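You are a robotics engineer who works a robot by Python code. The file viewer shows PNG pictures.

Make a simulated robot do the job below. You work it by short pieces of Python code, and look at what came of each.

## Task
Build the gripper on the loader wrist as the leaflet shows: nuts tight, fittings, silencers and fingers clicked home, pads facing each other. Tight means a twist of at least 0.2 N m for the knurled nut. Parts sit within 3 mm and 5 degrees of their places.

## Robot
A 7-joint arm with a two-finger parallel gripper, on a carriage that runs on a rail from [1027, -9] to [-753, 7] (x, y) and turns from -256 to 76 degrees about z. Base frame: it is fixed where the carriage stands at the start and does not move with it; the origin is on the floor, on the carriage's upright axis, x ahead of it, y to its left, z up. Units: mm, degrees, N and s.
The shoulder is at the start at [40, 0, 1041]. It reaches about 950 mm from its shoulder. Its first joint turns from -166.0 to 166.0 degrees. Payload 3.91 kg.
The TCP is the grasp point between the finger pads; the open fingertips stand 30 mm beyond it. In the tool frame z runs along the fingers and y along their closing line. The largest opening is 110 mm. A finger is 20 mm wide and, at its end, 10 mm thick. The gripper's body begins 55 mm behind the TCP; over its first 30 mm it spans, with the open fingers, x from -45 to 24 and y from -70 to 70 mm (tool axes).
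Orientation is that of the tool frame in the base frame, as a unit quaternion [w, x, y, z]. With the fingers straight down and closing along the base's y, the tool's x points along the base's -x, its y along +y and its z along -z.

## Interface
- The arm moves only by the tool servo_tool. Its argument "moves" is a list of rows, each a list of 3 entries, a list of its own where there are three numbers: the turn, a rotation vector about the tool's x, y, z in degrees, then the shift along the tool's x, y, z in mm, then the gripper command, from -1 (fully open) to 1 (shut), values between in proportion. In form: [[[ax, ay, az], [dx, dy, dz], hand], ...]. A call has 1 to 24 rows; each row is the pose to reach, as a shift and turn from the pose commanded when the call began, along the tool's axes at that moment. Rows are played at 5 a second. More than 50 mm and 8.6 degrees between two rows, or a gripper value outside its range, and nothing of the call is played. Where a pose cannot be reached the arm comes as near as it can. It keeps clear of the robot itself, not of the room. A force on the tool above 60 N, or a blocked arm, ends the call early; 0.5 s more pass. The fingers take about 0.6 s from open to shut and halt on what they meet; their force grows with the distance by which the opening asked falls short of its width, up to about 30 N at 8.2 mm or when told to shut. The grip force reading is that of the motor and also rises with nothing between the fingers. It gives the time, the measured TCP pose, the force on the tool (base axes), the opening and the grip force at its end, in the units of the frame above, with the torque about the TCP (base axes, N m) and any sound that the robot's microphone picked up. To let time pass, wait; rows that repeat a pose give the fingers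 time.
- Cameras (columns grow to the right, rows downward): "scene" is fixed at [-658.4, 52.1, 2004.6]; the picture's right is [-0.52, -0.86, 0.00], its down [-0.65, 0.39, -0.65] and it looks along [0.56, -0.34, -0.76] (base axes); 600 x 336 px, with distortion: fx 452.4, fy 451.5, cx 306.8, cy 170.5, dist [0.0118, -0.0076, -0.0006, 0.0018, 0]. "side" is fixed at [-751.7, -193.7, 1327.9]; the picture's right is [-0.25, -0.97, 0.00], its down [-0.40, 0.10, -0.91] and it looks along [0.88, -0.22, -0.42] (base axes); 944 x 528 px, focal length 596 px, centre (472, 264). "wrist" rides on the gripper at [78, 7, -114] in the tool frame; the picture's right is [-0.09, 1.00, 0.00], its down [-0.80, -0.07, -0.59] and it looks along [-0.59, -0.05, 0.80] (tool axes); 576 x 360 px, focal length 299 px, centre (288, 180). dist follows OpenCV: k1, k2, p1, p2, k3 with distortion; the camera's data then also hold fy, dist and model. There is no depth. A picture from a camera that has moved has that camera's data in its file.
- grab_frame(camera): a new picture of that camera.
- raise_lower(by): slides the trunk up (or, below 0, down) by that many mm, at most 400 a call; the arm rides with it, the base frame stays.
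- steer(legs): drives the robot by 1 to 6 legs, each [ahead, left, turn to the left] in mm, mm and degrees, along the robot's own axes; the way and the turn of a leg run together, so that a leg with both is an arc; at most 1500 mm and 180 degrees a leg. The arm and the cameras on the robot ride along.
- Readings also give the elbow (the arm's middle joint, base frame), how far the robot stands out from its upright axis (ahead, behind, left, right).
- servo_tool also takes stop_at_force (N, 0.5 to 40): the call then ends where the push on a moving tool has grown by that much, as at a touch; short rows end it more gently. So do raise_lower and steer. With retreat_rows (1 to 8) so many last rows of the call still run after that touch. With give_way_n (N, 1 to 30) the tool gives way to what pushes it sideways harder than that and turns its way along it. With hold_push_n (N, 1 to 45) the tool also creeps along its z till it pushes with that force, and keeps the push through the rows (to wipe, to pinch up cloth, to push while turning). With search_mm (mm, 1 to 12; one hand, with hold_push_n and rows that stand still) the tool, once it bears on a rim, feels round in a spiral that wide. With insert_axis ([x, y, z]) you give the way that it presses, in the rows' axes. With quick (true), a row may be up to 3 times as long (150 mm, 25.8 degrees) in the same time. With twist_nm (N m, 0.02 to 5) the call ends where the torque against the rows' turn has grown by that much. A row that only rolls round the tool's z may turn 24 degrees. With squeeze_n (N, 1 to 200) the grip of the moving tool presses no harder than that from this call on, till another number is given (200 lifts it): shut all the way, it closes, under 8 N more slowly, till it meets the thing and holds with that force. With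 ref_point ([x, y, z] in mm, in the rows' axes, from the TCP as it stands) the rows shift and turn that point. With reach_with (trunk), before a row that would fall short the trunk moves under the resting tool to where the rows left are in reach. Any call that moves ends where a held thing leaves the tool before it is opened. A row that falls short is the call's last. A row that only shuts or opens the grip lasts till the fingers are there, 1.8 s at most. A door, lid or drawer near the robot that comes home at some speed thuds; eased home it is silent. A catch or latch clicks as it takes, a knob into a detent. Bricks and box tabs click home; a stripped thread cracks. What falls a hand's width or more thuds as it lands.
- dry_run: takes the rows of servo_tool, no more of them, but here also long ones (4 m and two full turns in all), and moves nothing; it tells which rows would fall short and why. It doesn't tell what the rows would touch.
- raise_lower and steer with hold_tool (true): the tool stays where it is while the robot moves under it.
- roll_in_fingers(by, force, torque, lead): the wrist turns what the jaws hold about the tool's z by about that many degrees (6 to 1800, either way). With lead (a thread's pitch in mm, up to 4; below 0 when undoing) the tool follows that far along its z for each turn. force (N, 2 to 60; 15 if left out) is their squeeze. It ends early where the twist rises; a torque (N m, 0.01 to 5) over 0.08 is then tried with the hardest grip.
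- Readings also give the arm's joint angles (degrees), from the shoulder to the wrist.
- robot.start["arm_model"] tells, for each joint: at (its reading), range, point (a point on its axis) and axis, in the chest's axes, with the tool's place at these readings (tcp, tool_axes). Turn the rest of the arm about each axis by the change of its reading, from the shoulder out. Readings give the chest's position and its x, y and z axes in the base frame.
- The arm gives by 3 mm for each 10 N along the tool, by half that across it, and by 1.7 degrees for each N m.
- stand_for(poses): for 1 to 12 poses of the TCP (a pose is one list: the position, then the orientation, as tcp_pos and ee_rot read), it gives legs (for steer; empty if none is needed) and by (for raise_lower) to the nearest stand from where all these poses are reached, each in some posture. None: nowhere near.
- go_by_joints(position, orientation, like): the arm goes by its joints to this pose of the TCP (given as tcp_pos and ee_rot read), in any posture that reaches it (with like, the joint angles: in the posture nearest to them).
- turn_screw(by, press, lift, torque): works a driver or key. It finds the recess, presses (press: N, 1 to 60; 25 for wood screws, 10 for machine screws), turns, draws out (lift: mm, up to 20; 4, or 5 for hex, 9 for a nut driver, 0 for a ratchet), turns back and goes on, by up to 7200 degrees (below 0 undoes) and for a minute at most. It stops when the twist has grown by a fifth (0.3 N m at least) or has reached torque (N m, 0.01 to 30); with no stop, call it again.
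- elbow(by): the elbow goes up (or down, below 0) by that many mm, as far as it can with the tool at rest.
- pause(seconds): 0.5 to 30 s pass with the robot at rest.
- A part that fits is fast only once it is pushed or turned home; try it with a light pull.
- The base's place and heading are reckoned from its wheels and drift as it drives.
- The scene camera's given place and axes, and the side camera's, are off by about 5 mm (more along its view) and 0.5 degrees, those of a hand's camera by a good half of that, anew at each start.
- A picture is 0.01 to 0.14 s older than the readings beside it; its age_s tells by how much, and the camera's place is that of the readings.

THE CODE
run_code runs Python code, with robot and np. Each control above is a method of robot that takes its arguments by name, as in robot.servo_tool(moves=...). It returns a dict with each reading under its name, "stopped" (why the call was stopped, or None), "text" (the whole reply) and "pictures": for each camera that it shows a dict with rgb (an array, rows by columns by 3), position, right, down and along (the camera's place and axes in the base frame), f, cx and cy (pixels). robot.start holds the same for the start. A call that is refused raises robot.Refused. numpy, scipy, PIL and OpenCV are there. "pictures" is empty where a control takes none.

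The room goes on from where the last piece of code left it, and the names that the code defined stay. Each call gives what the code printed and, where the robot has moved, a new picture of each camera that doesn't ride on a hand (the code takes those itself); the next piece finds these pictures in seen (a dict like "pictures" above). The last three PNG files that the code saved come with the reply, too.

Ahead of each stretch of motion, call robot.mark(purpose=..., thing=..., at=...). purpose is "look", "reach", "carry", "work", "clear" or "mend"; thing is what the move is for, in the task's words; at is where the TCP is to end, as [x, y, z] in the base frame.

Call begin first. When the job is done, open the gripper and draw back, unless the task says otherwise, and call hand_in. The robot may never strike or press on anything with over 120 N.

Request:
begin()

```text
The code runs in /workdir/runs/start0.
clock: 0.0
tcp_pos: [464.9, -4.3, 1152.2]
ee_rot: [-0.001, -0.001, 1.0, 0.0]
contact_force: [-0.8, 0.0, 0.1]
torque: [-0.05, -0.01, 0.01]
finger_gap: 110.3
grasp_force: 0.1
joint angles: [-1.1, 4.6, -1.6, 100.7, 0.1, 74.7, -0.6]
elbow: [108.4, -0.5, 1418.2]
trunk travel left (down, up): [-486.0, 104.0]
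robot x, y, heading: [-1.9, 1.2, -0.1]
stands out: [1238.0, 964.0, 220.0, 209.0]
chest position: [0.1, 0.1, 1040.7]
chest axes: [[1.0, 0.0, 0.0], [0.0, 1.0, 0.0], [0.0, 0.0, 1.0]]
at 0 s; pictures: scene, side
```

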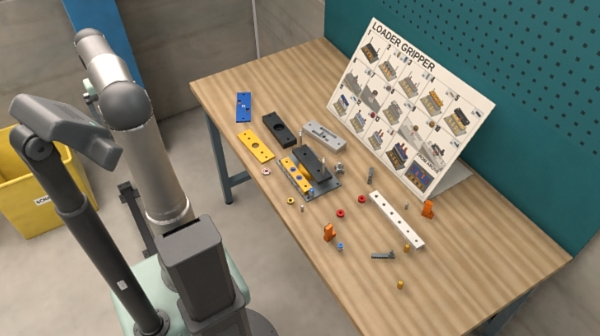

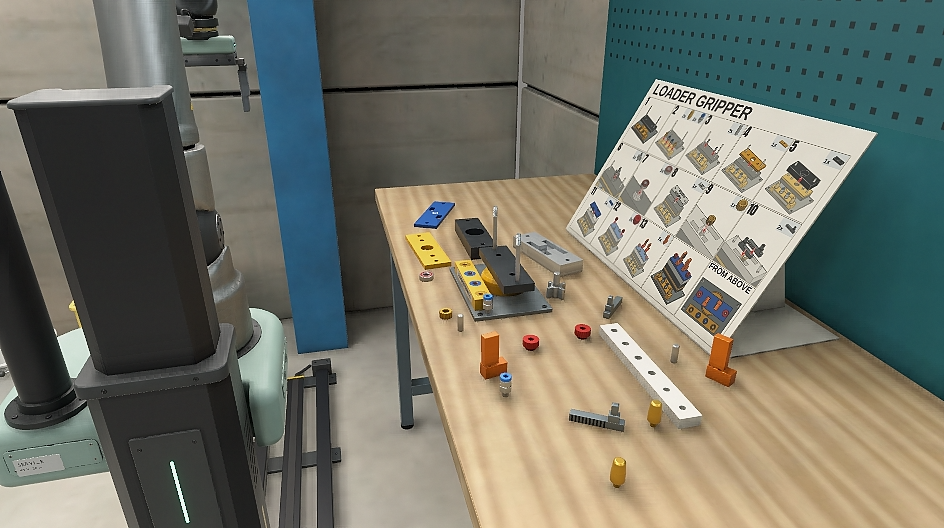

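```python
import cv2, json
from PIL import Image
print(robot.start.keys())
print(robot.start['text'])
print(robot.start['arm_model'])
for k,p in robot.start['pictures'].items():
    print(k, {a:(b if a!='rgb' else b.shape) for a,b in p.items()})
def save(img,name,scale=1,box=None):
    if box is not None:
        x0,y0,x1,y1=box; img=img[y0:y1,x0:x1]
    if scale!=1: img=cv2.resize(img,None,fx=scale,fy=scale,interpolation=cv2.INTER_CUBIC)
    Image.fromarray(img).save(name)
s=robot.start['pictures']['side']['rgb']
save(s,'a.png',4,(555,70,885,350))
save(s,'b.png',4,(390,190,750,500))
w=robot.grab_frame(camera='wrist')
print(w.keys())
save(w['pictures']['wrist']['rgb'],'c.png',2)
```

```text
dict_keys(['stopped', 'text', 'clock', 'tcp_pos', 'ee_rot', 'contact_force', 'torque', 'finger_gap', 'grasp_force', 'joint angles', 'elbow', 'trunk travel left (down, up)', 'robot x, y, heading', 'stands out', 'chest position', 'chest axes', 'pictures', 'arm_model'])
clock: 0.0
tcp_pos: [464.9, -4.3, 1152.2]
ee_rot: [-0.001, -0.001, 1.0, 0.0]
contact_force: [-0.8, 0.0, 0.1]
torque: [-0.05, -0.01, 0.01]
finger_gap: 110.3
grasp_force: 0.1
joint angles: [-1.1, 4.6, -1.6, 100.7, 0.1, 74.7, -0.6]
elbow: [108.4, -0.5, 1418.2]
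trunk travel left (down, up): [-486.0, 104.0]
robot x, y, heading: [-1.9, 1.2, -0.1]
stands out: [1238.0, 964.0, 220.0, 209.0]
chest position: [0.1, 0.1, 1040.7]
chest axes: [[1.0, 0.0, 0.0], [0.0, 1.0, 0.0], [0.0, 0.0, 1.0]]
{'at': [-1.1, 4.6, -1.65, 100.69, 0.14, 74.7, -0.61], 'range': [[-164.0, 164.0], [-84.0, 118.0], [-147.0, 147.0], [2.0, 147.0], [-164.0, 164.0], [-115.0, 115.0], [-172.0, 172.0]], 'point': [[40.0, 0.0, -160.0], [40.0, 0.0, 0.0], [49.1, 0.2, 113.6], [108.2, 0.2, 375.7], [229.3, -0.9, 381.8], [465.4, -3.3, 317.3], [465.4, -3.3, 247.3]], 'axis': [[0.0, 0.0, -1.0], [-0.0193, 0.9998, 0.0], [0.0803, 0.0015, 0.9968], [0.0094, 1.0, -0.0023], [0.9646, -0.0097, -0.2637], [0.01, 0.9999, 0.0], [0.0002, 0.0, -1.0]], 'slides': [False, False, False, False, False, False, False], 'tcp': [465.4, -3.3, 112.3], 'tool_axes': [[-1.0, -0.0006, -0.0002], [-0.0006, 1.0, 0.0], [0.0002, 0.0, -1.0]]}
scene {'position': array([-658.4,   52.1, 2004.6]), 'right': array([-0.5179, -0.8554,  0.    ]), 'down': array([-0.6498,  0.3934, -0.6503]), 'along': array([ 0.5563, -0.3368, -0.7597]), 'f': 452.4, 'cx': 306.8, 'cy': 170.5, 'fy': 451.5, 'dist': array([ 0.0118, -0.0076, -0.0006,  0.0018,  0.    ]), 'model': 'radial', 'age_s': 0.042, 'rgb': (336, 600, 3)}
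wrist {'position': array([ 386.3,    3.2, 1265.9]), 'right': array([0.0872, 0.9962, 0.0011]), 'down': array([ 0.8003, -0.0707,  0.5955]), 'along': array([ 0.5933, -0.051 , -0.8034]), 'f': 299.3, 'cx': 288.0, 'cy': 180.0, 'age_s': 0.03, 'rgb': (360, 576, 3)}
side {'position': array([-751.7, -193.7, 1327.9]), 'right': array([-0.2456, -0.9694,  0.    ]), 'down': array([-0.4035,  0.1022, -0.9093]), 'along': array([ 0.8814, -0.2233, -0.4162]), 'f': 596.3, 'cx': 472.0, 'cy': 264.0, 'age_s': 0.047, 'rgb': (528, 944, 3)}
dict_keys(['stopped', 'text', 'taken', 'pictures'])
at 0 s; pictures: a.png, b.png, c.png
```

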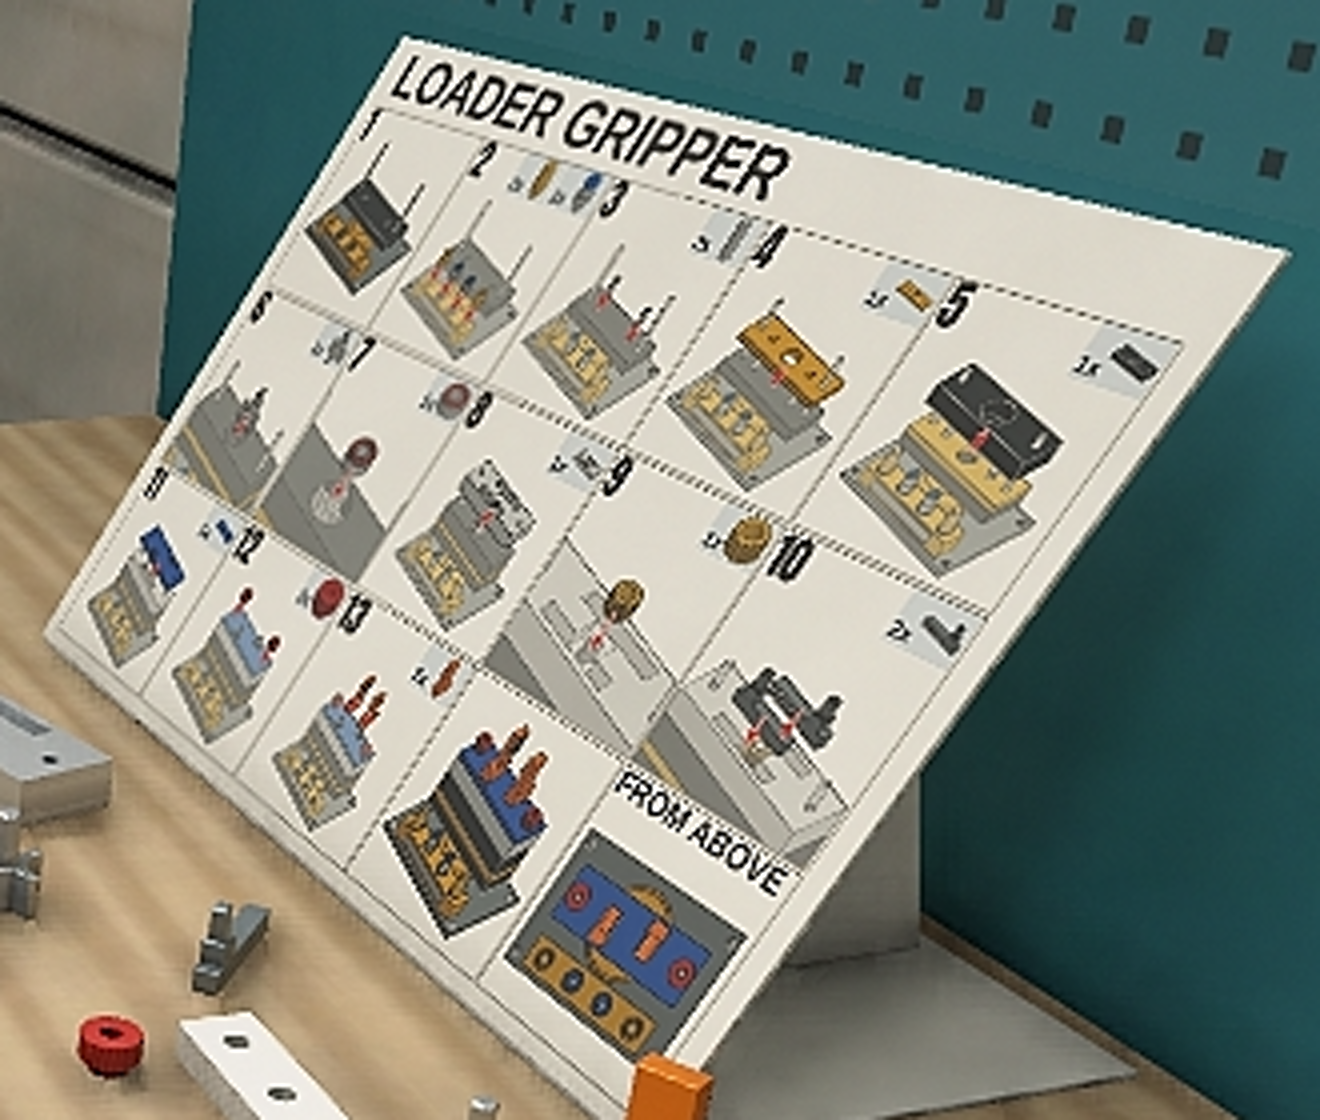

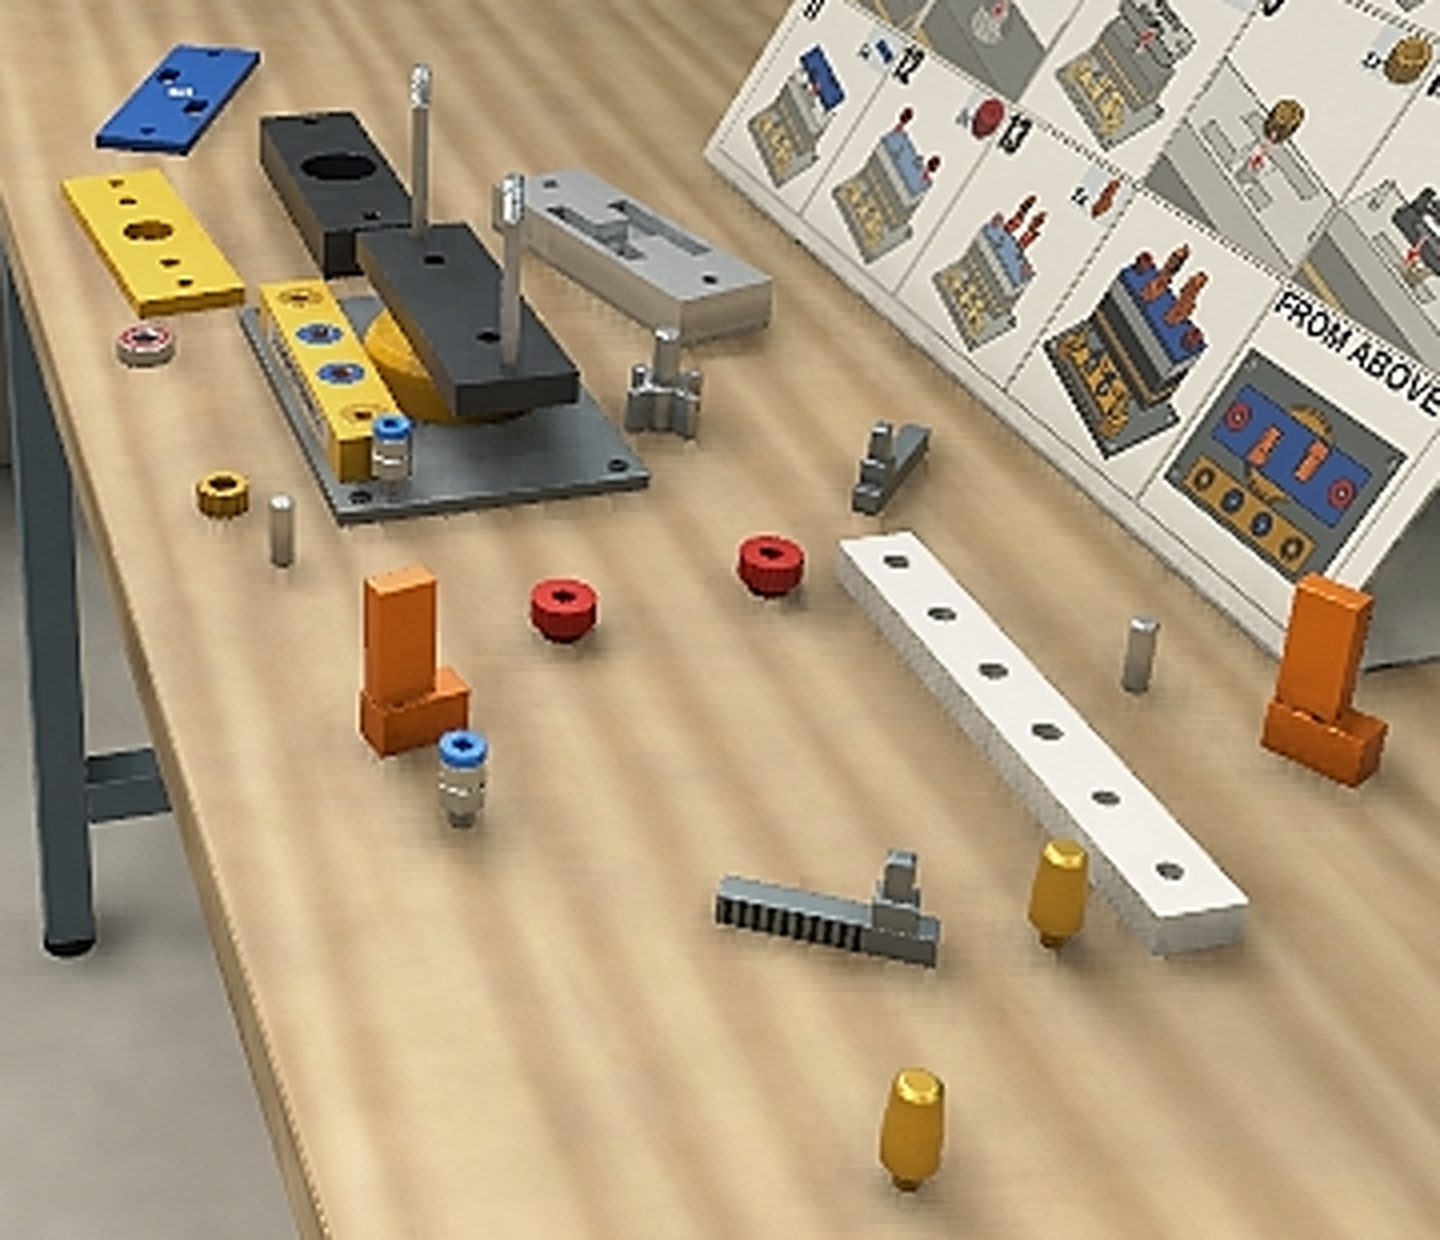

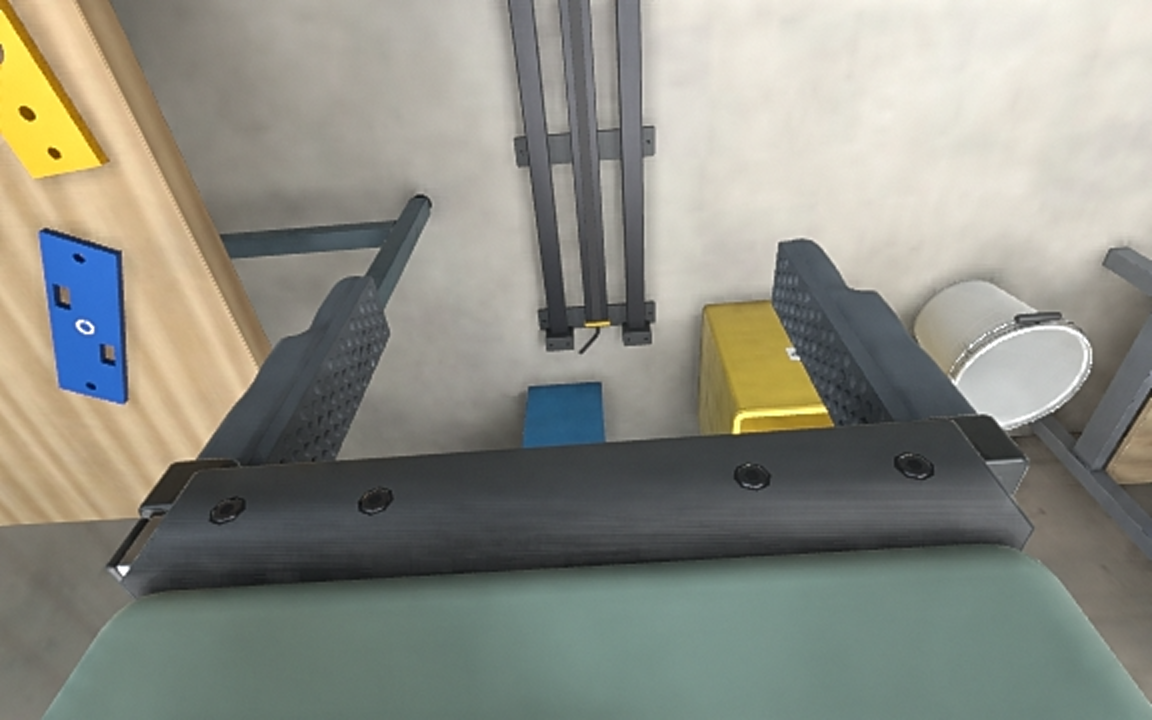

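```python
from scipy.spatial.transform import Rotation as Rot
def ray(p,u,v):
    if 'dist' in p and p['dist'] is not None:
        K=np.array([[p['f'],0,p['cx']],[0,p.get('fy',p['f']),p['cy']],[0,0,1]])
        x,y=cv2.undistortPoints(np.array([[[u,v]]],float),K,np.array(p['dist']))[0,0]
    else:
        x=(u-p['cx'])/p['f']; y=(v-p['cy'])/p['f']
    d=np.array(p['along'])+x*np.array(p['right'])+y*np.array(p['down'])
    return np.array(p['position'],float), d/np.linalg.norm(d)
def proj(p,P):
    P=np.atleast_2d(np.array(P,float))-np.array(p['position'])
    z=P@np.array(p['along']); x=P@np.array(p['right'])/z; y=P@np.array(p['down'])/z
    if 'dist' in p and p['dist'] is not None:
        k1,k2,p1,p2,k3=p['dist']; r2=x*x+y*y; k=1+k1*r2+k2*r2**2+k3*r2**3
        x,y=x*k+2*p1*x*y+p2*(r2+2*x*x), y*k+p1*(r2+2*y*y)+2*p2*x*y
    return np.stack([p['cx']+p['f']*x,p['cy']+p.get('fy',p['f'])*y],-1)
def onz(p,u,v,z):
    o,d=ray(p,u,v); return o+d*(z-o[2])/d[2]
def tri(obs):
    A=np.zeros((3,3));b=np.zeros(3)
    for p,u,v in obs:
        o,d=ray(p,u,v); M=np.eye(3)-np.outer(d,d); A+=M;b+=M@o
    X=np.linalg.solve(A,b)
    return X,[np.round(proj(p,X)[0]-[u,v],1) for p,u,v in obs]
S0=robot.start['pictures']['side']; C0=robot.start['pictures']['scene']; W0=w['pictures']['wrist']
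np.set_printoptions(suppress=True,precision=2,linewidth=150)
src=np.float32([[655.5,79],[878,133],[727,356],[566,229]])
H=cv2.getPerspectiveTransform(src,np.float32([[0,0],[1500,0],[1500,1060],[0,1060]]))
save(cv2.warpPerspective(S0['rgb'],H,(1500,1100),flags=cv2.INTER_CUBIC),'a.png')
save(C0['rgb'],'b.png',6,(220,80,450,300))
save(C0['rgb'],'c.png',7,(320,10,505,205))
```

```text
at 0 s; pictures: a.png, b.png, c.png
```

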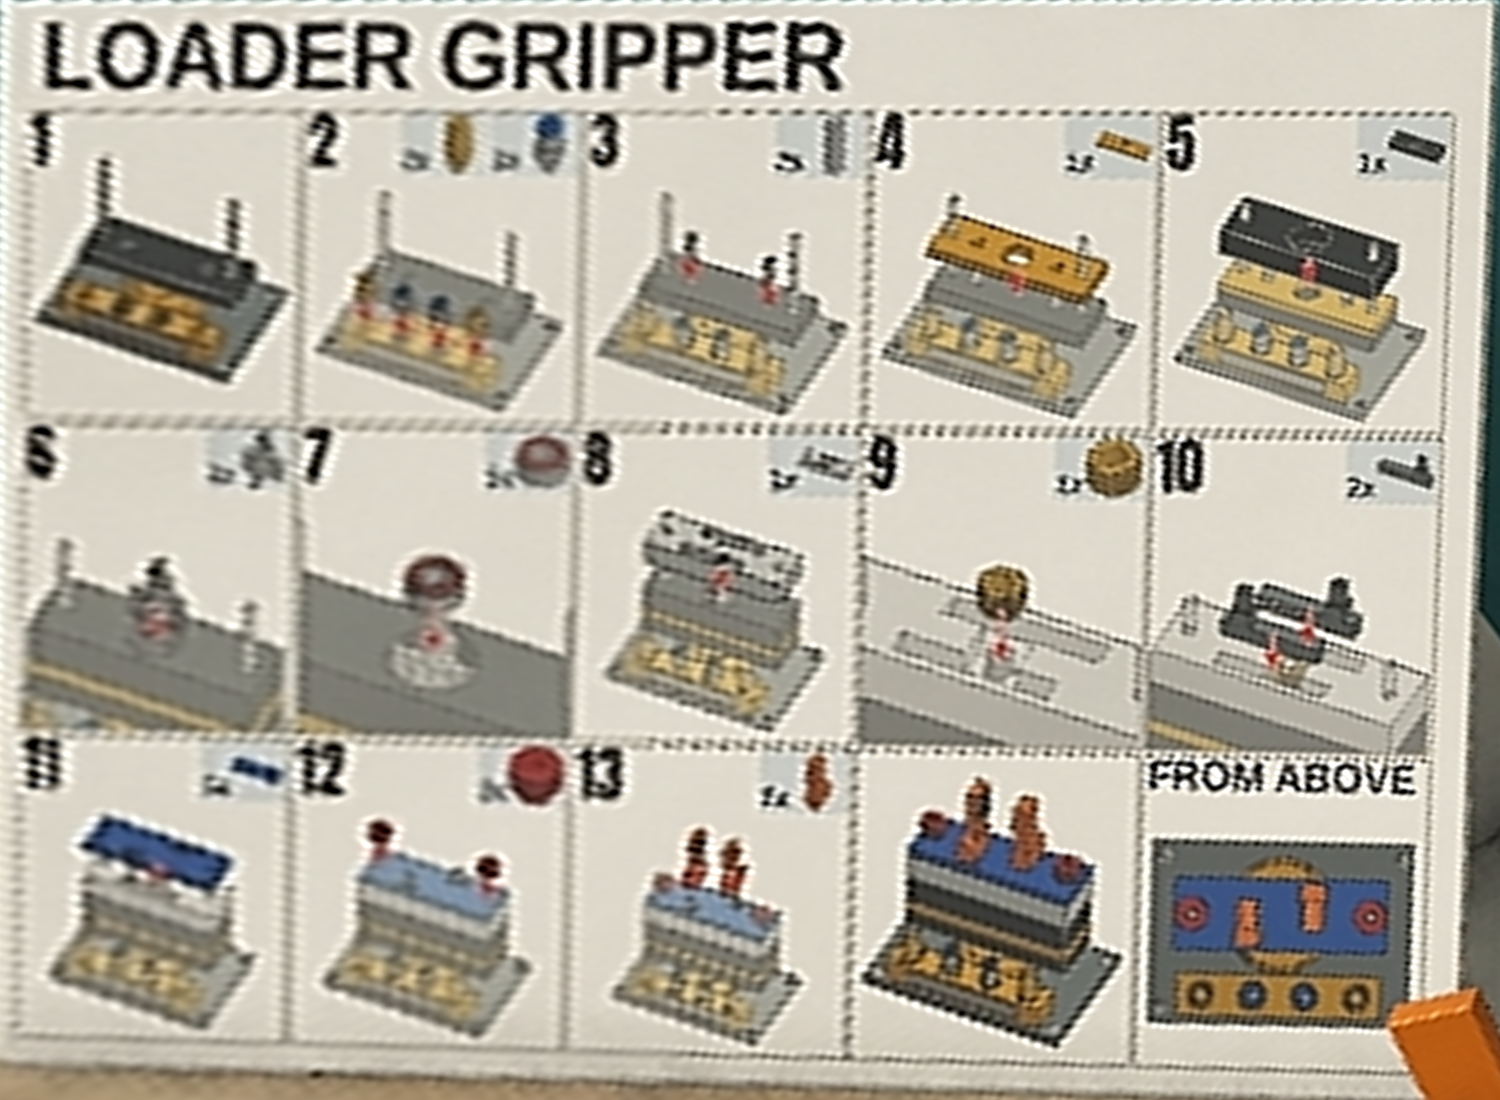

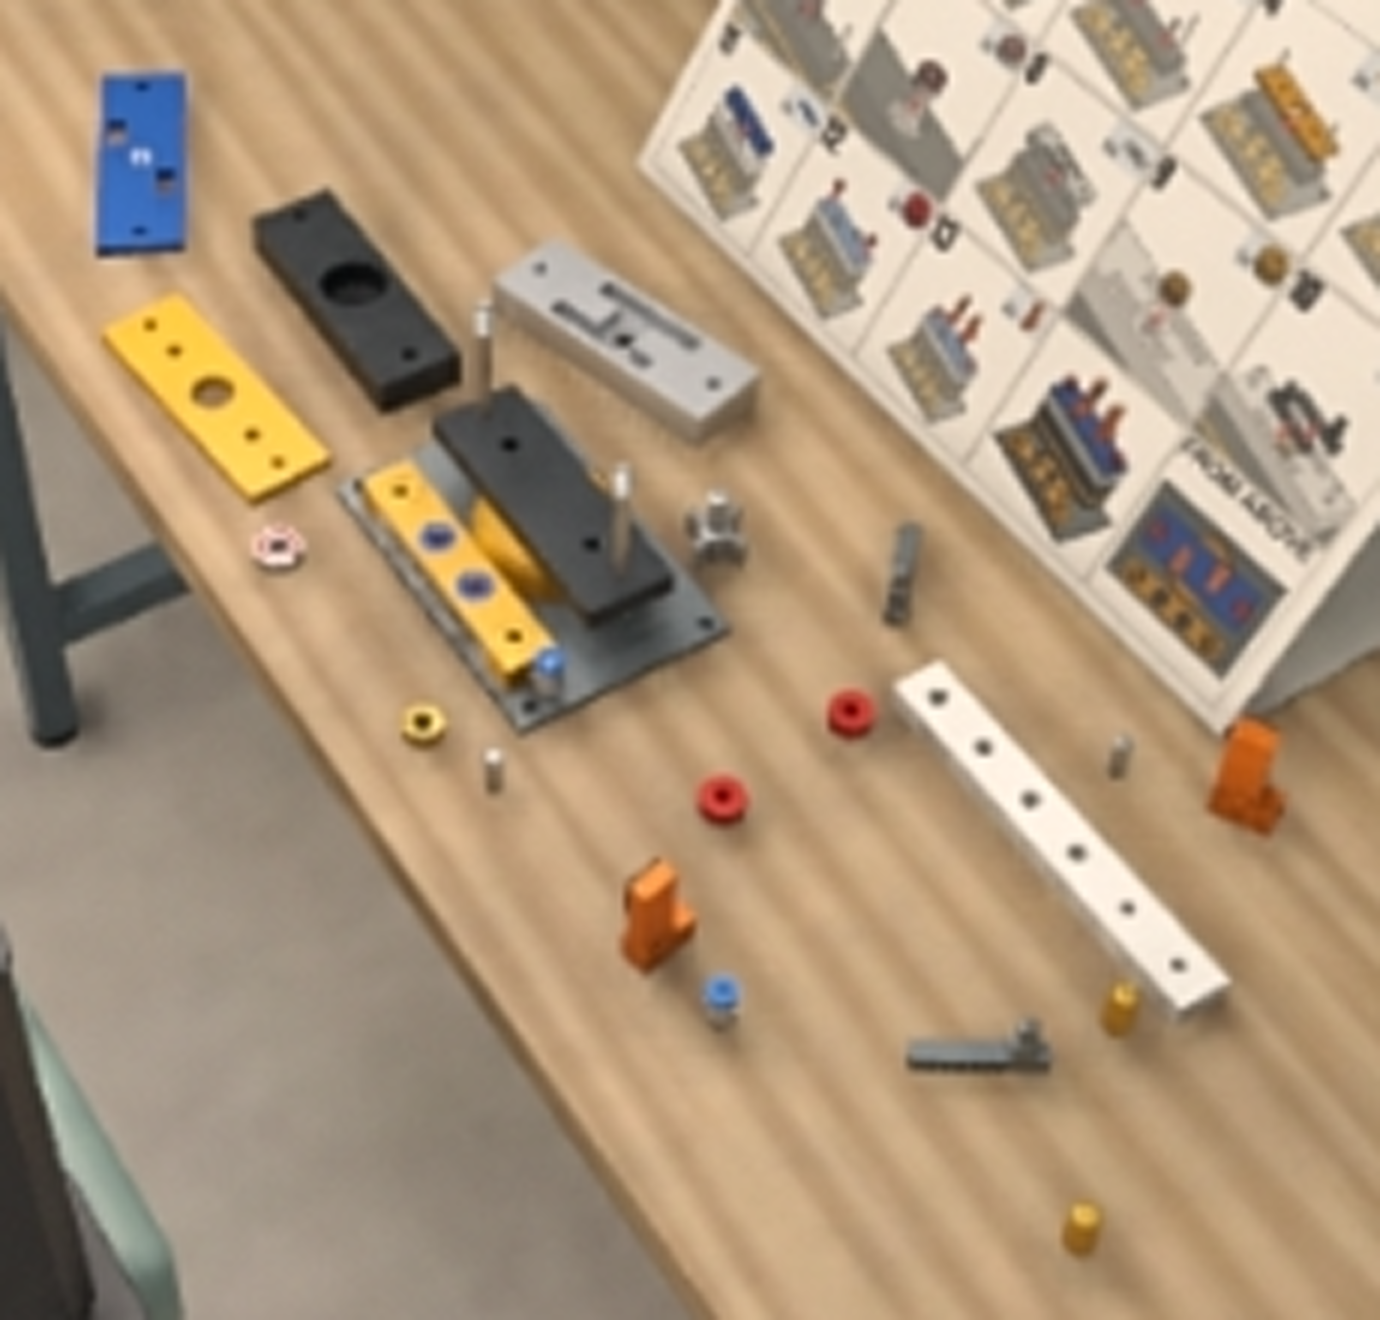

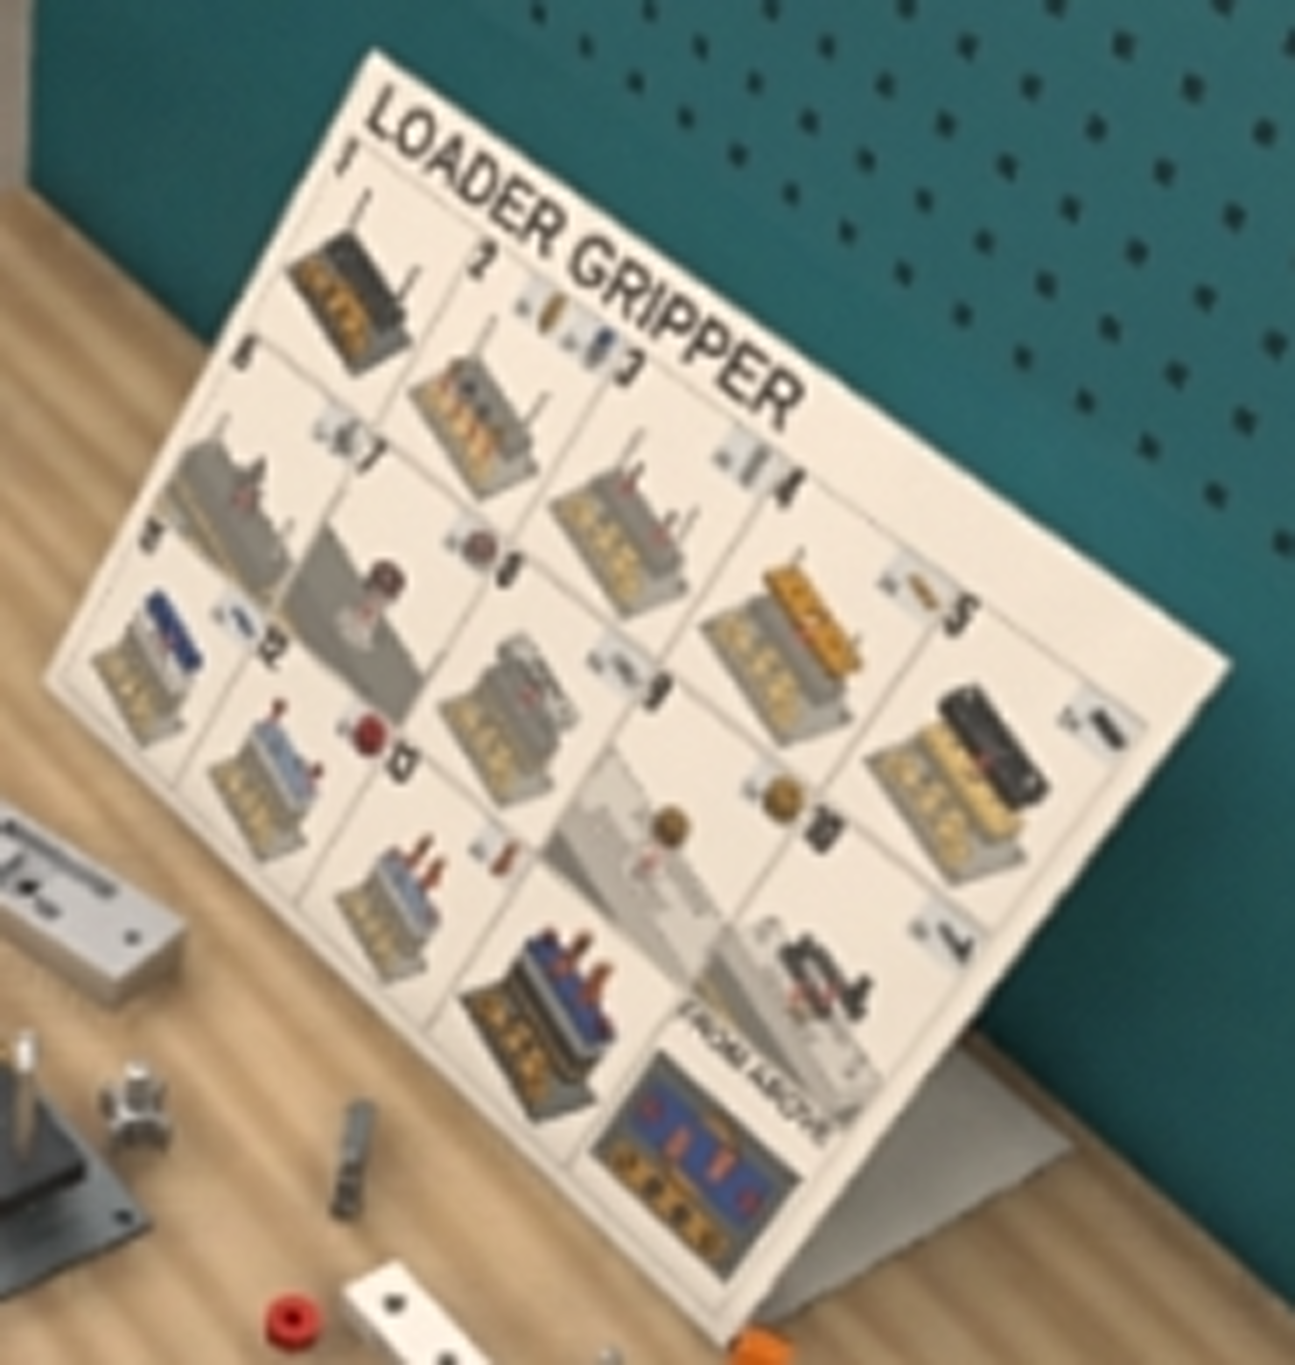

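```python
F={
'studA_top':((421,68),(484,303)),
'studB_top':((513,178),(621,467)),
'dowelholeA':((433,260),(510,444)),
'dowelholeB':((488,337),(592,544)),
'port1':((298,298),(401,491)),
'port2':((319,333),(438,537)),
'port3':((341,373),(475,586)),
'port4':((362,413),(514,636)),
'baseholeNL':((360,496),(531,706)),
'baseholeNR':((618,465),(706,623)),
'bearing':((146,339),(278,545)),
'pinion':((223,485),(423,721)),
'dowel1':((282,499),(493,755)),
'dowel2':((1144,623),(1121,742)),
'nut1':((564,596),(722,796)),
'nut2':((771,552),(851,710)),
'fit1':((392,425),(548,660)),
'fit2':((463,744),(722,990)),
'sil1':((1065,850),(1124,993)),
'sil2':((919,1081),(1084,1214)),
'rotor':((667,333),(717,497)),
'wh1':((896,561),(938,697)),
'wh6':((1169,871),(1178,964)),
'yel_h1':((116,184),(150,325)),
'yel_h2':((185,282),(278,462)),
'yel_c':((148,231),(212,392)),
'blk_h1':((312,120),(299,214)),
'blk_h2':((371,215),(409,354)),
'gry_h1':((550,184),(540,269)),
'gry_h2':((709,279),(713,384)),
'blu_h1':((214,53),(142,87)),
'blu_h2':((148,131),(139,231)),
'fing1top':((400,576),(655,875)),
'fing2top':((1335,587),(1255,733)),
'rack1peg':((901,857),(1029,1026)),
'rack2peg':((881,428),(900,578)),
}
T0={}
for k,(a,b) in F.items():
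    X,e=tri([(S0,390+a[0]/4,190+a[1]/4),(C0,220+b[0]/6,80+b[1]/6)])
    T0[k]=X
    print(k,X.round(1),e)
for k,(a,b) in {'TL':((403,37),(374,48)),'TR':((1291,253),(1231,663)),'BL':((43,636),(44,682))}.items():
    print(k,tri([(S0,555+a[0]/4,70+a[1]/4),(C0,320+b[0]/7,10+b[1]/7)]))
```

```text
studA_top [ 268.8 -491.6  957.1] [array([-3. ,  1.1]), array([ 1.6, -0.8])]
studB_top [ 127.1 -490.4  956.6] [array([-3.2,  1.2]), array([ 1.6, -0.8])]
dowelholeA [ 238.7 -490.   871.5] [array([-3. ,  1.1]), array([ 1.5, -0.9])]
dowelholeB [ 150.5 -489.3  872.2] [array([-3.1,  1.1]), array([ 1.5, -0.9])]
port1 [ 256.7 -428.3  850.4] [array([-3.1,  1.2]), array([ 1.6, -1. ])]
port2 [ 215.2 -428.5  851.2] [array([-3.1,  1.2]), array([ 1.5, -1. ])]
port3 [ 174.2 -428.4  850.3] [array([-3.2,  1.3]), array([ 1.6, -1. ])]
port4 [ 131.4 -427.2  852. ] [array([-3. ,  1.2]), array([ 1.4, -0.9])]
baseholeNL [ 100.5 -418.7  829.3] [array([-2.8,  1.1]), array([ 1.3, -0.8])]
baseholeNR [  98.7 -532.8  829.8] [array([-3.3,  1.1]), array([ 1.6, -0.8])]
bearing [ 275.1 -357.1  828.3] [array([-3.1,  1.3]), array([ 1.6, -1.1])]
pinion [ 121.6 -363.6  830.4] [array([-3. ,  1.3]), array([ 1.4, -1. ])]
dowel1 [  70.2 -377.4  849.8] [array([-3.2,  1.4]), array([ 1.5, -1. ])]
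dowel2 [ -95.4 -665.3  849.1] [array([-4.2,  0.9]), array([ 1.8, -0.6])]
nut1 [  -7.  -471.3  836.5] [array([-3.3,  1.2]), array([ 1.5, -0.9])]
nut2 [   2.9 -561.7  837.6] [array([-3.3,  1. ]), array([ 1.5, -0.7])]
fit1 [ 102.3 -431.7  860.2] [array([-3.5,  1.4]), array([ 1.7, -1. ])]
fit2 [-111.9 -398.5  852.2] [array([-3.2,  1.3]), array([ 1.3, -0.9])]
sil1 [-217.9 -562.9  857.1] [array([-3.7,  0.9]), array([ 1.5, -0.5])]
sil2 [-299.2 -472.   856.6] [array([-3.8,  1.1]), array([ 1.4, -0.7])]
rotor [ 148.  -571.9  865.6] [array([-3.6,  1.2]), array([ 1.8, -0.9])]
wh1 [ -14.  -607.6  836.6] [array([-3.5,  1. ]), array([ 1.6, -0.7])]
wh6 [-210.2 -608.3  834.5] [array([-3.4,  0.7]), array([ 1.4, -0.4])]
yel_h1 [ 472.6 -374.4  829.5] [array([-3.4,  1.4]), array([ 1.8, -1.2])]
yel_h2 [ 329.2 -386.5  831.4] [array([-3.2,  1.3]), array([ 1.7, -1.1])]
yel_c [ 401.2 -380.2  830.1] [array([-3.3,  1.3]), array([ 1.7, -1.1])]
blk_h1 [ 493.5 -491.4  849.2] [array([-3.5,  1.3]), array([ 2. , -1.2])]
blk_h2 [ 351.1 -488.7  848.6] [array([-3.5,  1.3]), array([ 1.8, -1.1])]
gry_h1 [ 374.2 -594.7  846.7] [array([-3.3,  1.1]), array([ 1.8, -0.9])]
gry_h2 [ 236.4 -629.8  847.3] [array([-3.4,  1.1]), array([ 1.7, -0.8])]
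blu_h1 [ 677.4 -470.8  830. ] [array([-3.6,  1.4]), array([ 2.1, -1.3])]
blu_h2 [ 553.4 -406.7  828.3] [array([-3.4,  1.3]), array([ 1.9, -1.2])]
fing1top [ -57.7 -392.1  887.8] [array([-2.4,  1. ]), array([ 1. , -0.7])]
fing2top [-146.5 -701.7  889.9] [array([-4.5,  0.7]), array([ 1.9, -0.4])]
rack1peg [-208.  -512.1  856.4] [array([-3.4,  1. ]), array([ 1.4, -0.6])]
rack2peg [  49.3 -627.7  860.8] [array([-4.3,  1.2]), array([ 2.1, -0.8])]
TL (array([ 450.18, -899.93, 1152.05]), [array([-3.8,  1.2]), array([ 2.2, -0.7])])
TR (array([-103.88, -915.13, 1152.06]), [array([-5.7,  1. ]), array([ 2.5, -0.2])])
BL (array([ 443.09, -711.98,  825.74]), [array([-3.3,  1. ]), array([ 1.8, -0.8])])
at 0 s; pictures: none, as the robot has not moved
```

```python
def Rdown(psi):
    a=np.radians(psi); x=np.array([np.cos(a),np.sin(a),0]); z=np.array([0,0,-1.]); return np.stack([x,np.cross(z,x),z],1)
def quat(R):
    q=Rot.from_matrix(R).as_quat(); return [float(q[3]),float(q[0]),float(q[1]),float(q[2])]
def Rq(q): return Rot.from_quat([q[1],q[2],q[3],q[0]]).as_matrix()
P=[([615,-439,853],153),([615,-439,960],153),([-146,-702,890],90),([-146,-702,980],90),([-299,-472,870],90),([198,-490,1050],180),([70,-377,865],90),([198,-490,900],180),([305,-612,860],180)]
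r=robot.stand_for(poses=[list(map(float,p))+quat(Rdown(a)) for p,a in P])
print(r)
save(S0['rgb'],'a.png',3,(0,200,470,528))
save(C0['rgb'],'b.png',3,(0,0,400,336))
```

```text
{'stopped': None, 'text': 'legs: [[83.7, -0.7, 0.0], [0.0, 0.0, -90.0]]\nby: 100.0', 'legs': [[83.7, -0.7, 0.0], [0.0, 0.0, -90.0]], 'by': 100.0, 'pictures': {}}
at 0 s; pictures: scene, side, a.png, b.png
```

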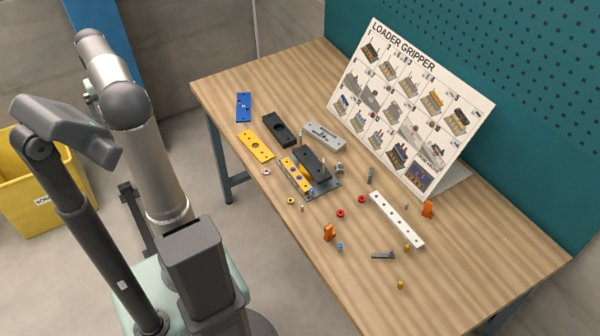

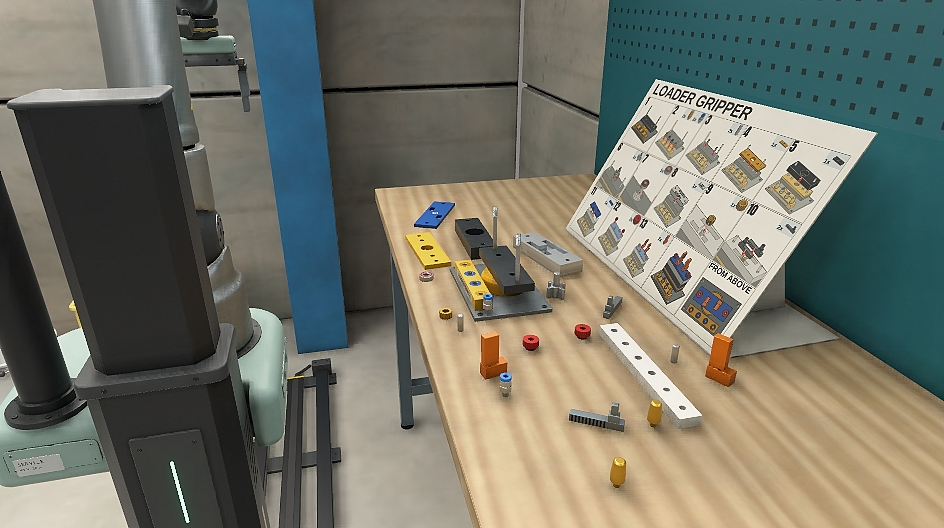

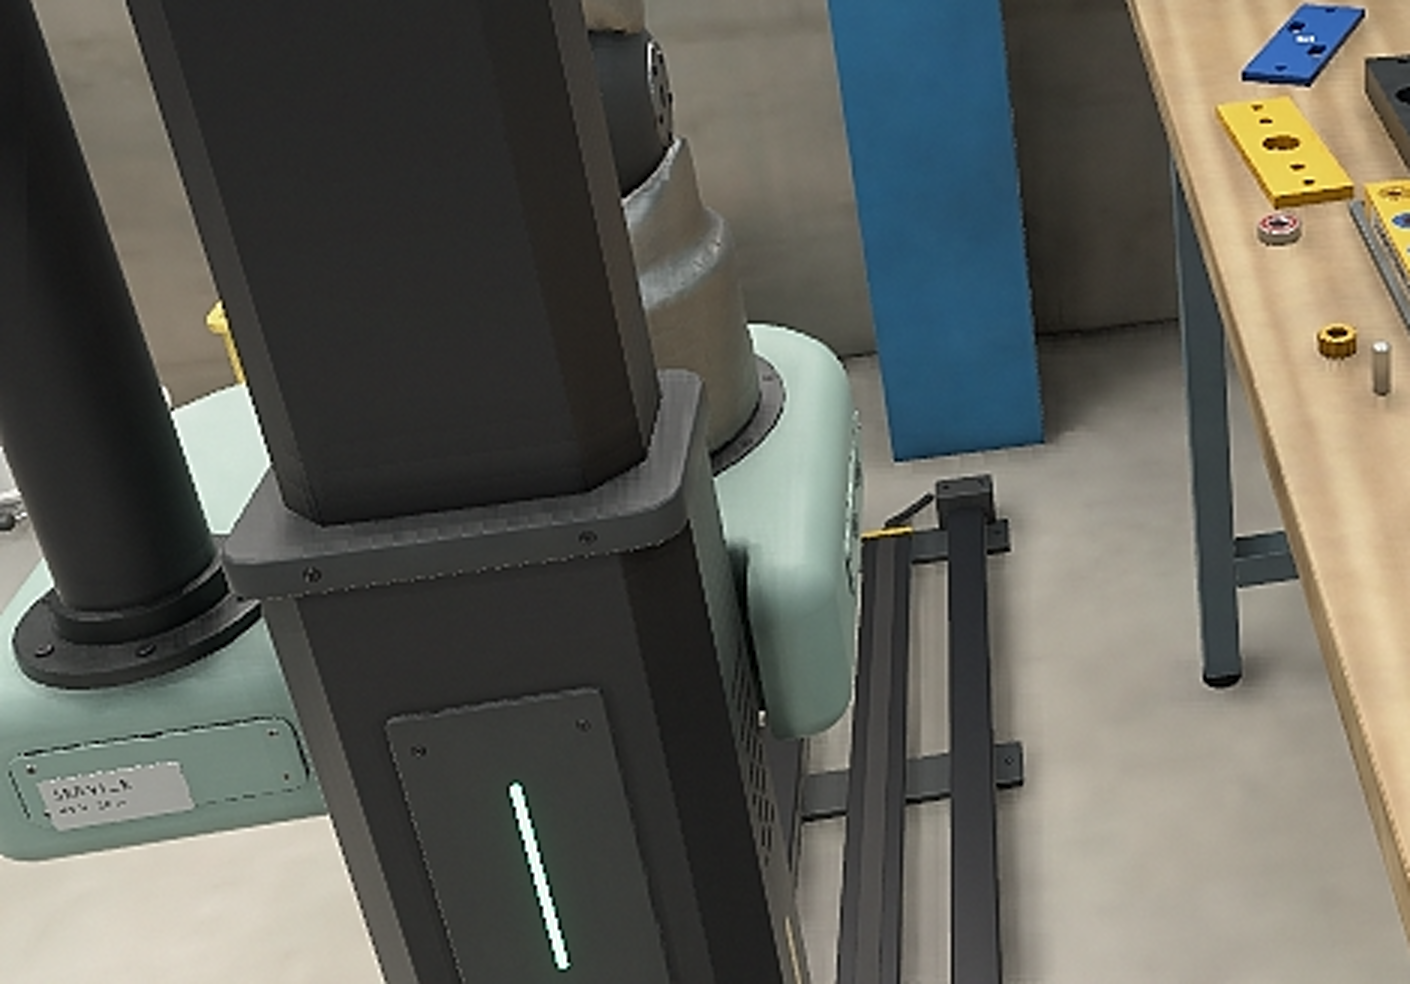

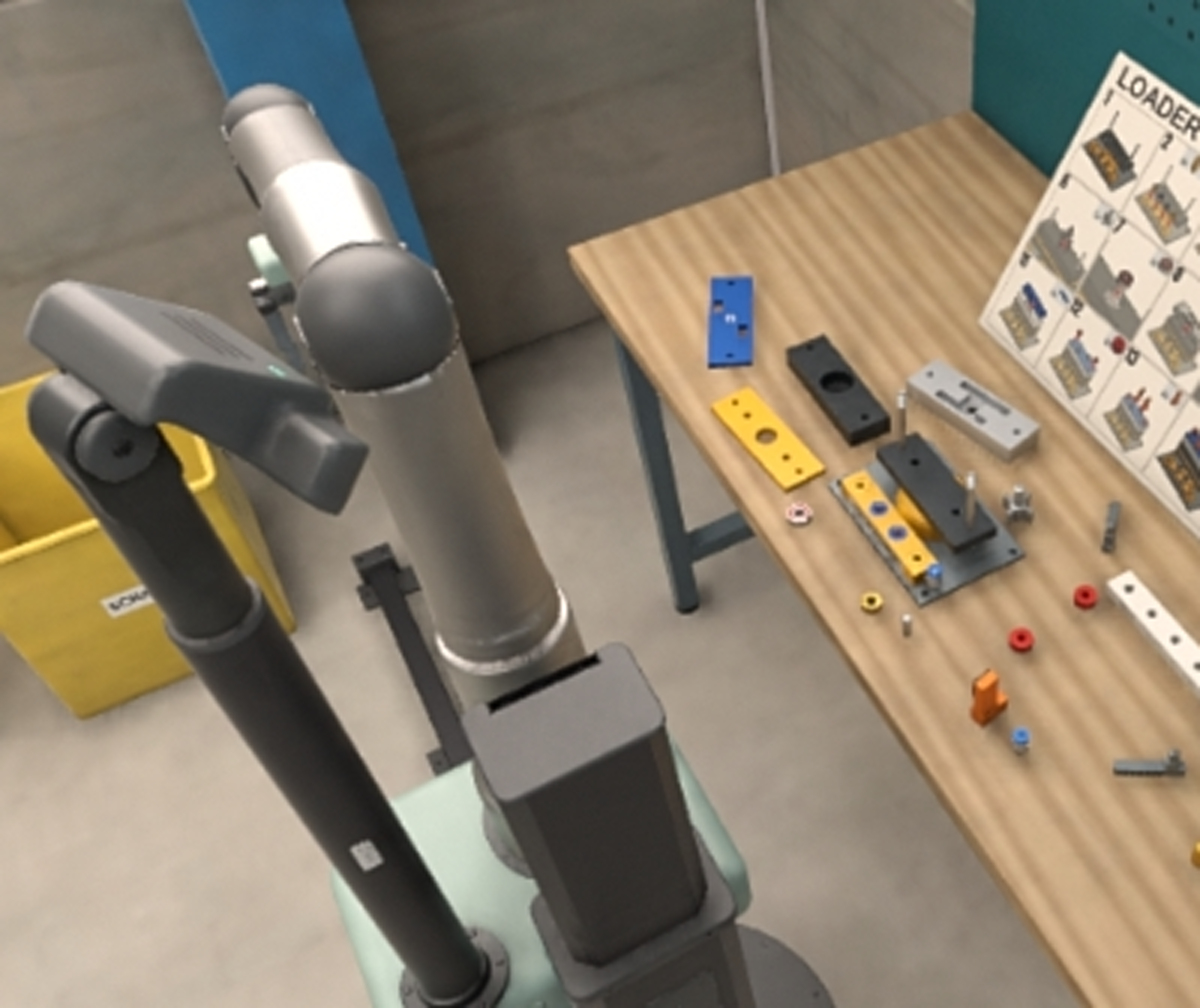

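```python
LOG=[]; PICS={}
ST={}
def upd(r,show=True):
    if 'tcp_pos' in r:
        ST['p']=np.array(r['tcp_pos'],float); ST['R']=Rq(r['ee_rot']); ST['r']=r
    LOG.append(r)
    if show:
        R=ST['R']; psi=np.degrees(np.arctan2(R[1,0],R[0,0])); tilt=np.degrees(np.arccos(-R[2,2]))
        print('t',r.get('clock'),'tcp',ST['p'],'psi %.2f tilt %.2f'%(psi,tilt),'F',r.get('contact_force'),'T',r.get('torque'),'gap',r.get('finger_gap'),'gf',r.get('grasp_force'),'stop:',r.get('stopped'))
        std=('clock','tcp_pos','ee_rot','contact_force','torque','finger_gap','grasp_force','joint angles','elbow','trunk travel','robot x','stands out','chest')
        for l in r['text'].split('\n'):
            if not l.startswith(std): print('   |',l)
    return r
def snap(name):
    p=robot.grab_frame(camera='wrist')['pictures']['wrist']; p['tcp']=ST['p'].copy(); p['Rt']=ST['R'].copy(); p['gap']=ST['r']['finger_gap']; PICS[name]=p; return p
robot.mark(purpose='reach',thing='silencer (stand facing the bench)',at=[84,-465,1152])
r=upd(robot.steer(legs=[[83.7,-0.7,0.0],[0.0,0.0,-90.0]]))
print(r['text'])
p=snap('ov0'); save(p['rgb'],'a.png',2.5)
```

```text
t 4.8 tcp [  74.6 -466.4 1153. ] psi 89.35 tilt 0.00 F [-0.2, 0.2, -0.7] T [-0.03, -0.01, -0.03] gap 110.3 gf 0.1 stop: None
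clock: 4.8
tcp_pos: [74.6, -466.4, 1153.0]
ee_rot: [0.0, 0.711, 0.703, 0.0]
contact_force: [-0.2, 0.2, -0.7]
torque: [-0.03, -0.01, -0.03]
finger_gap: 110.3
grasp_force: 0.1
joint angles: [-1.1, 4.6, -1.7, 100.7, 0.2, 74.7, -0.7]
elbow: [81.0, -109.4, 1417.0]
trunk travel left (down, up): [-486.0, 104.0]
robot x, y, heading: [82.7, 0.8, -90.7]
stands out: [510.0, 209.0, 1153.0, 1047.0]
chest position: [83.9, -1.0, 1040.6]
chest axes: [[-0.0116, -0.9999, 0.0], [0.9999, -0.0116, 0.0], [0.0, 0.0, 1.0]]
at 5 s; pictures: scene, side, a.png
```

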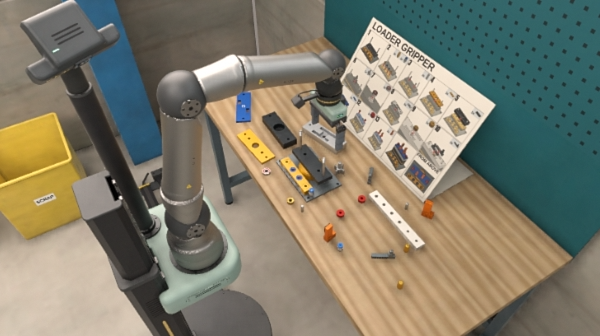

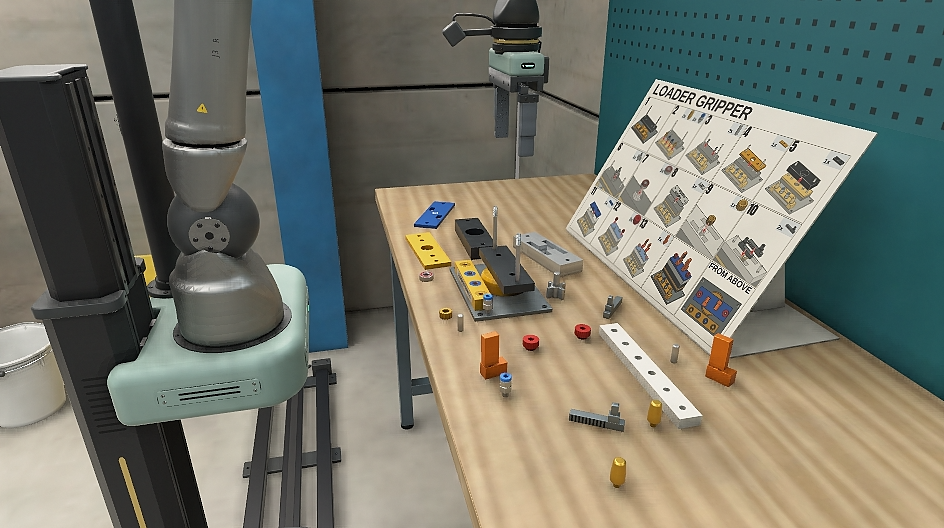

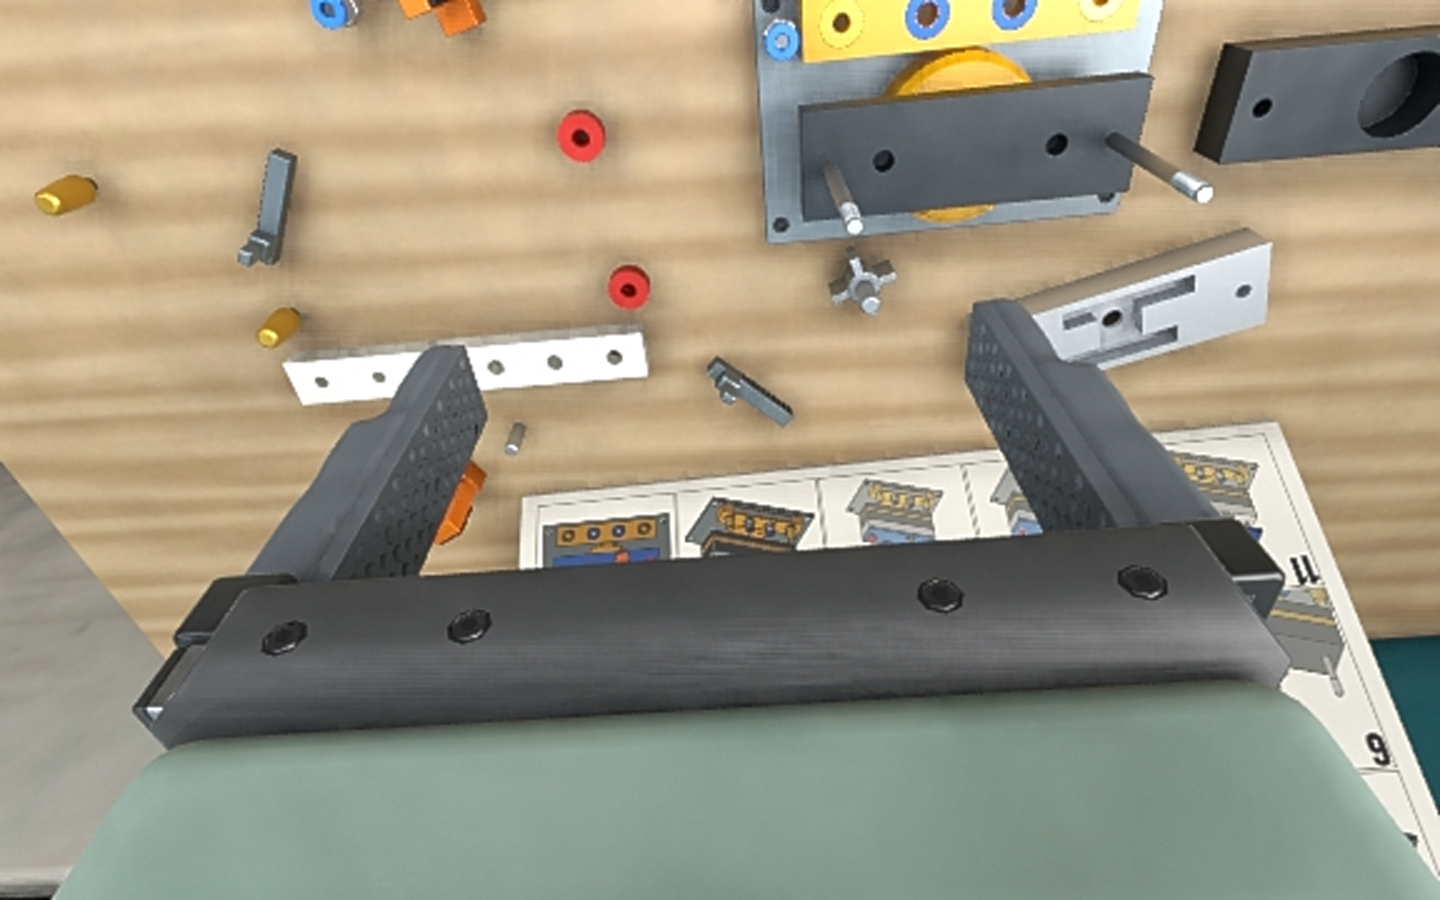

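```python
p=PICS['ov0']
print({k:v for k,v in p.items() if k!='rgb'})
save(p['rgb'],'a.png',6,(270,0,520,180))
save(p['rgb'],'b.png',5,(0,0,280,230))
S1=seen['side']; C1=seen['scene']
save(S1['rgb'],'c.png',7,(430,0,580,170))
```

```text
{'position': array([  83.1, -387.9, 1266.8]), 'right': array([ 1. , -0.1,  0. ]), 'down': array([-0.08, -0.8 ,  0.59]), 'along': array([-0.06, -0.59, -0.8 ]), 'f': 299.3, 'cx': 288.0, 'cy': 180.0, 'age_s': 0.033, 'tcp': array([  74.6, -466.4, 1153. ]), 'Rt': array([[ 0.01,  1.  ,  0.  ],
       [ 1.  , -0.01,  0.  ],
       [ 0.  ,  0.  , -1.  ]]), 'gap': 110.3}
at 5 s; pictures: a.png, b.png, c.png
```

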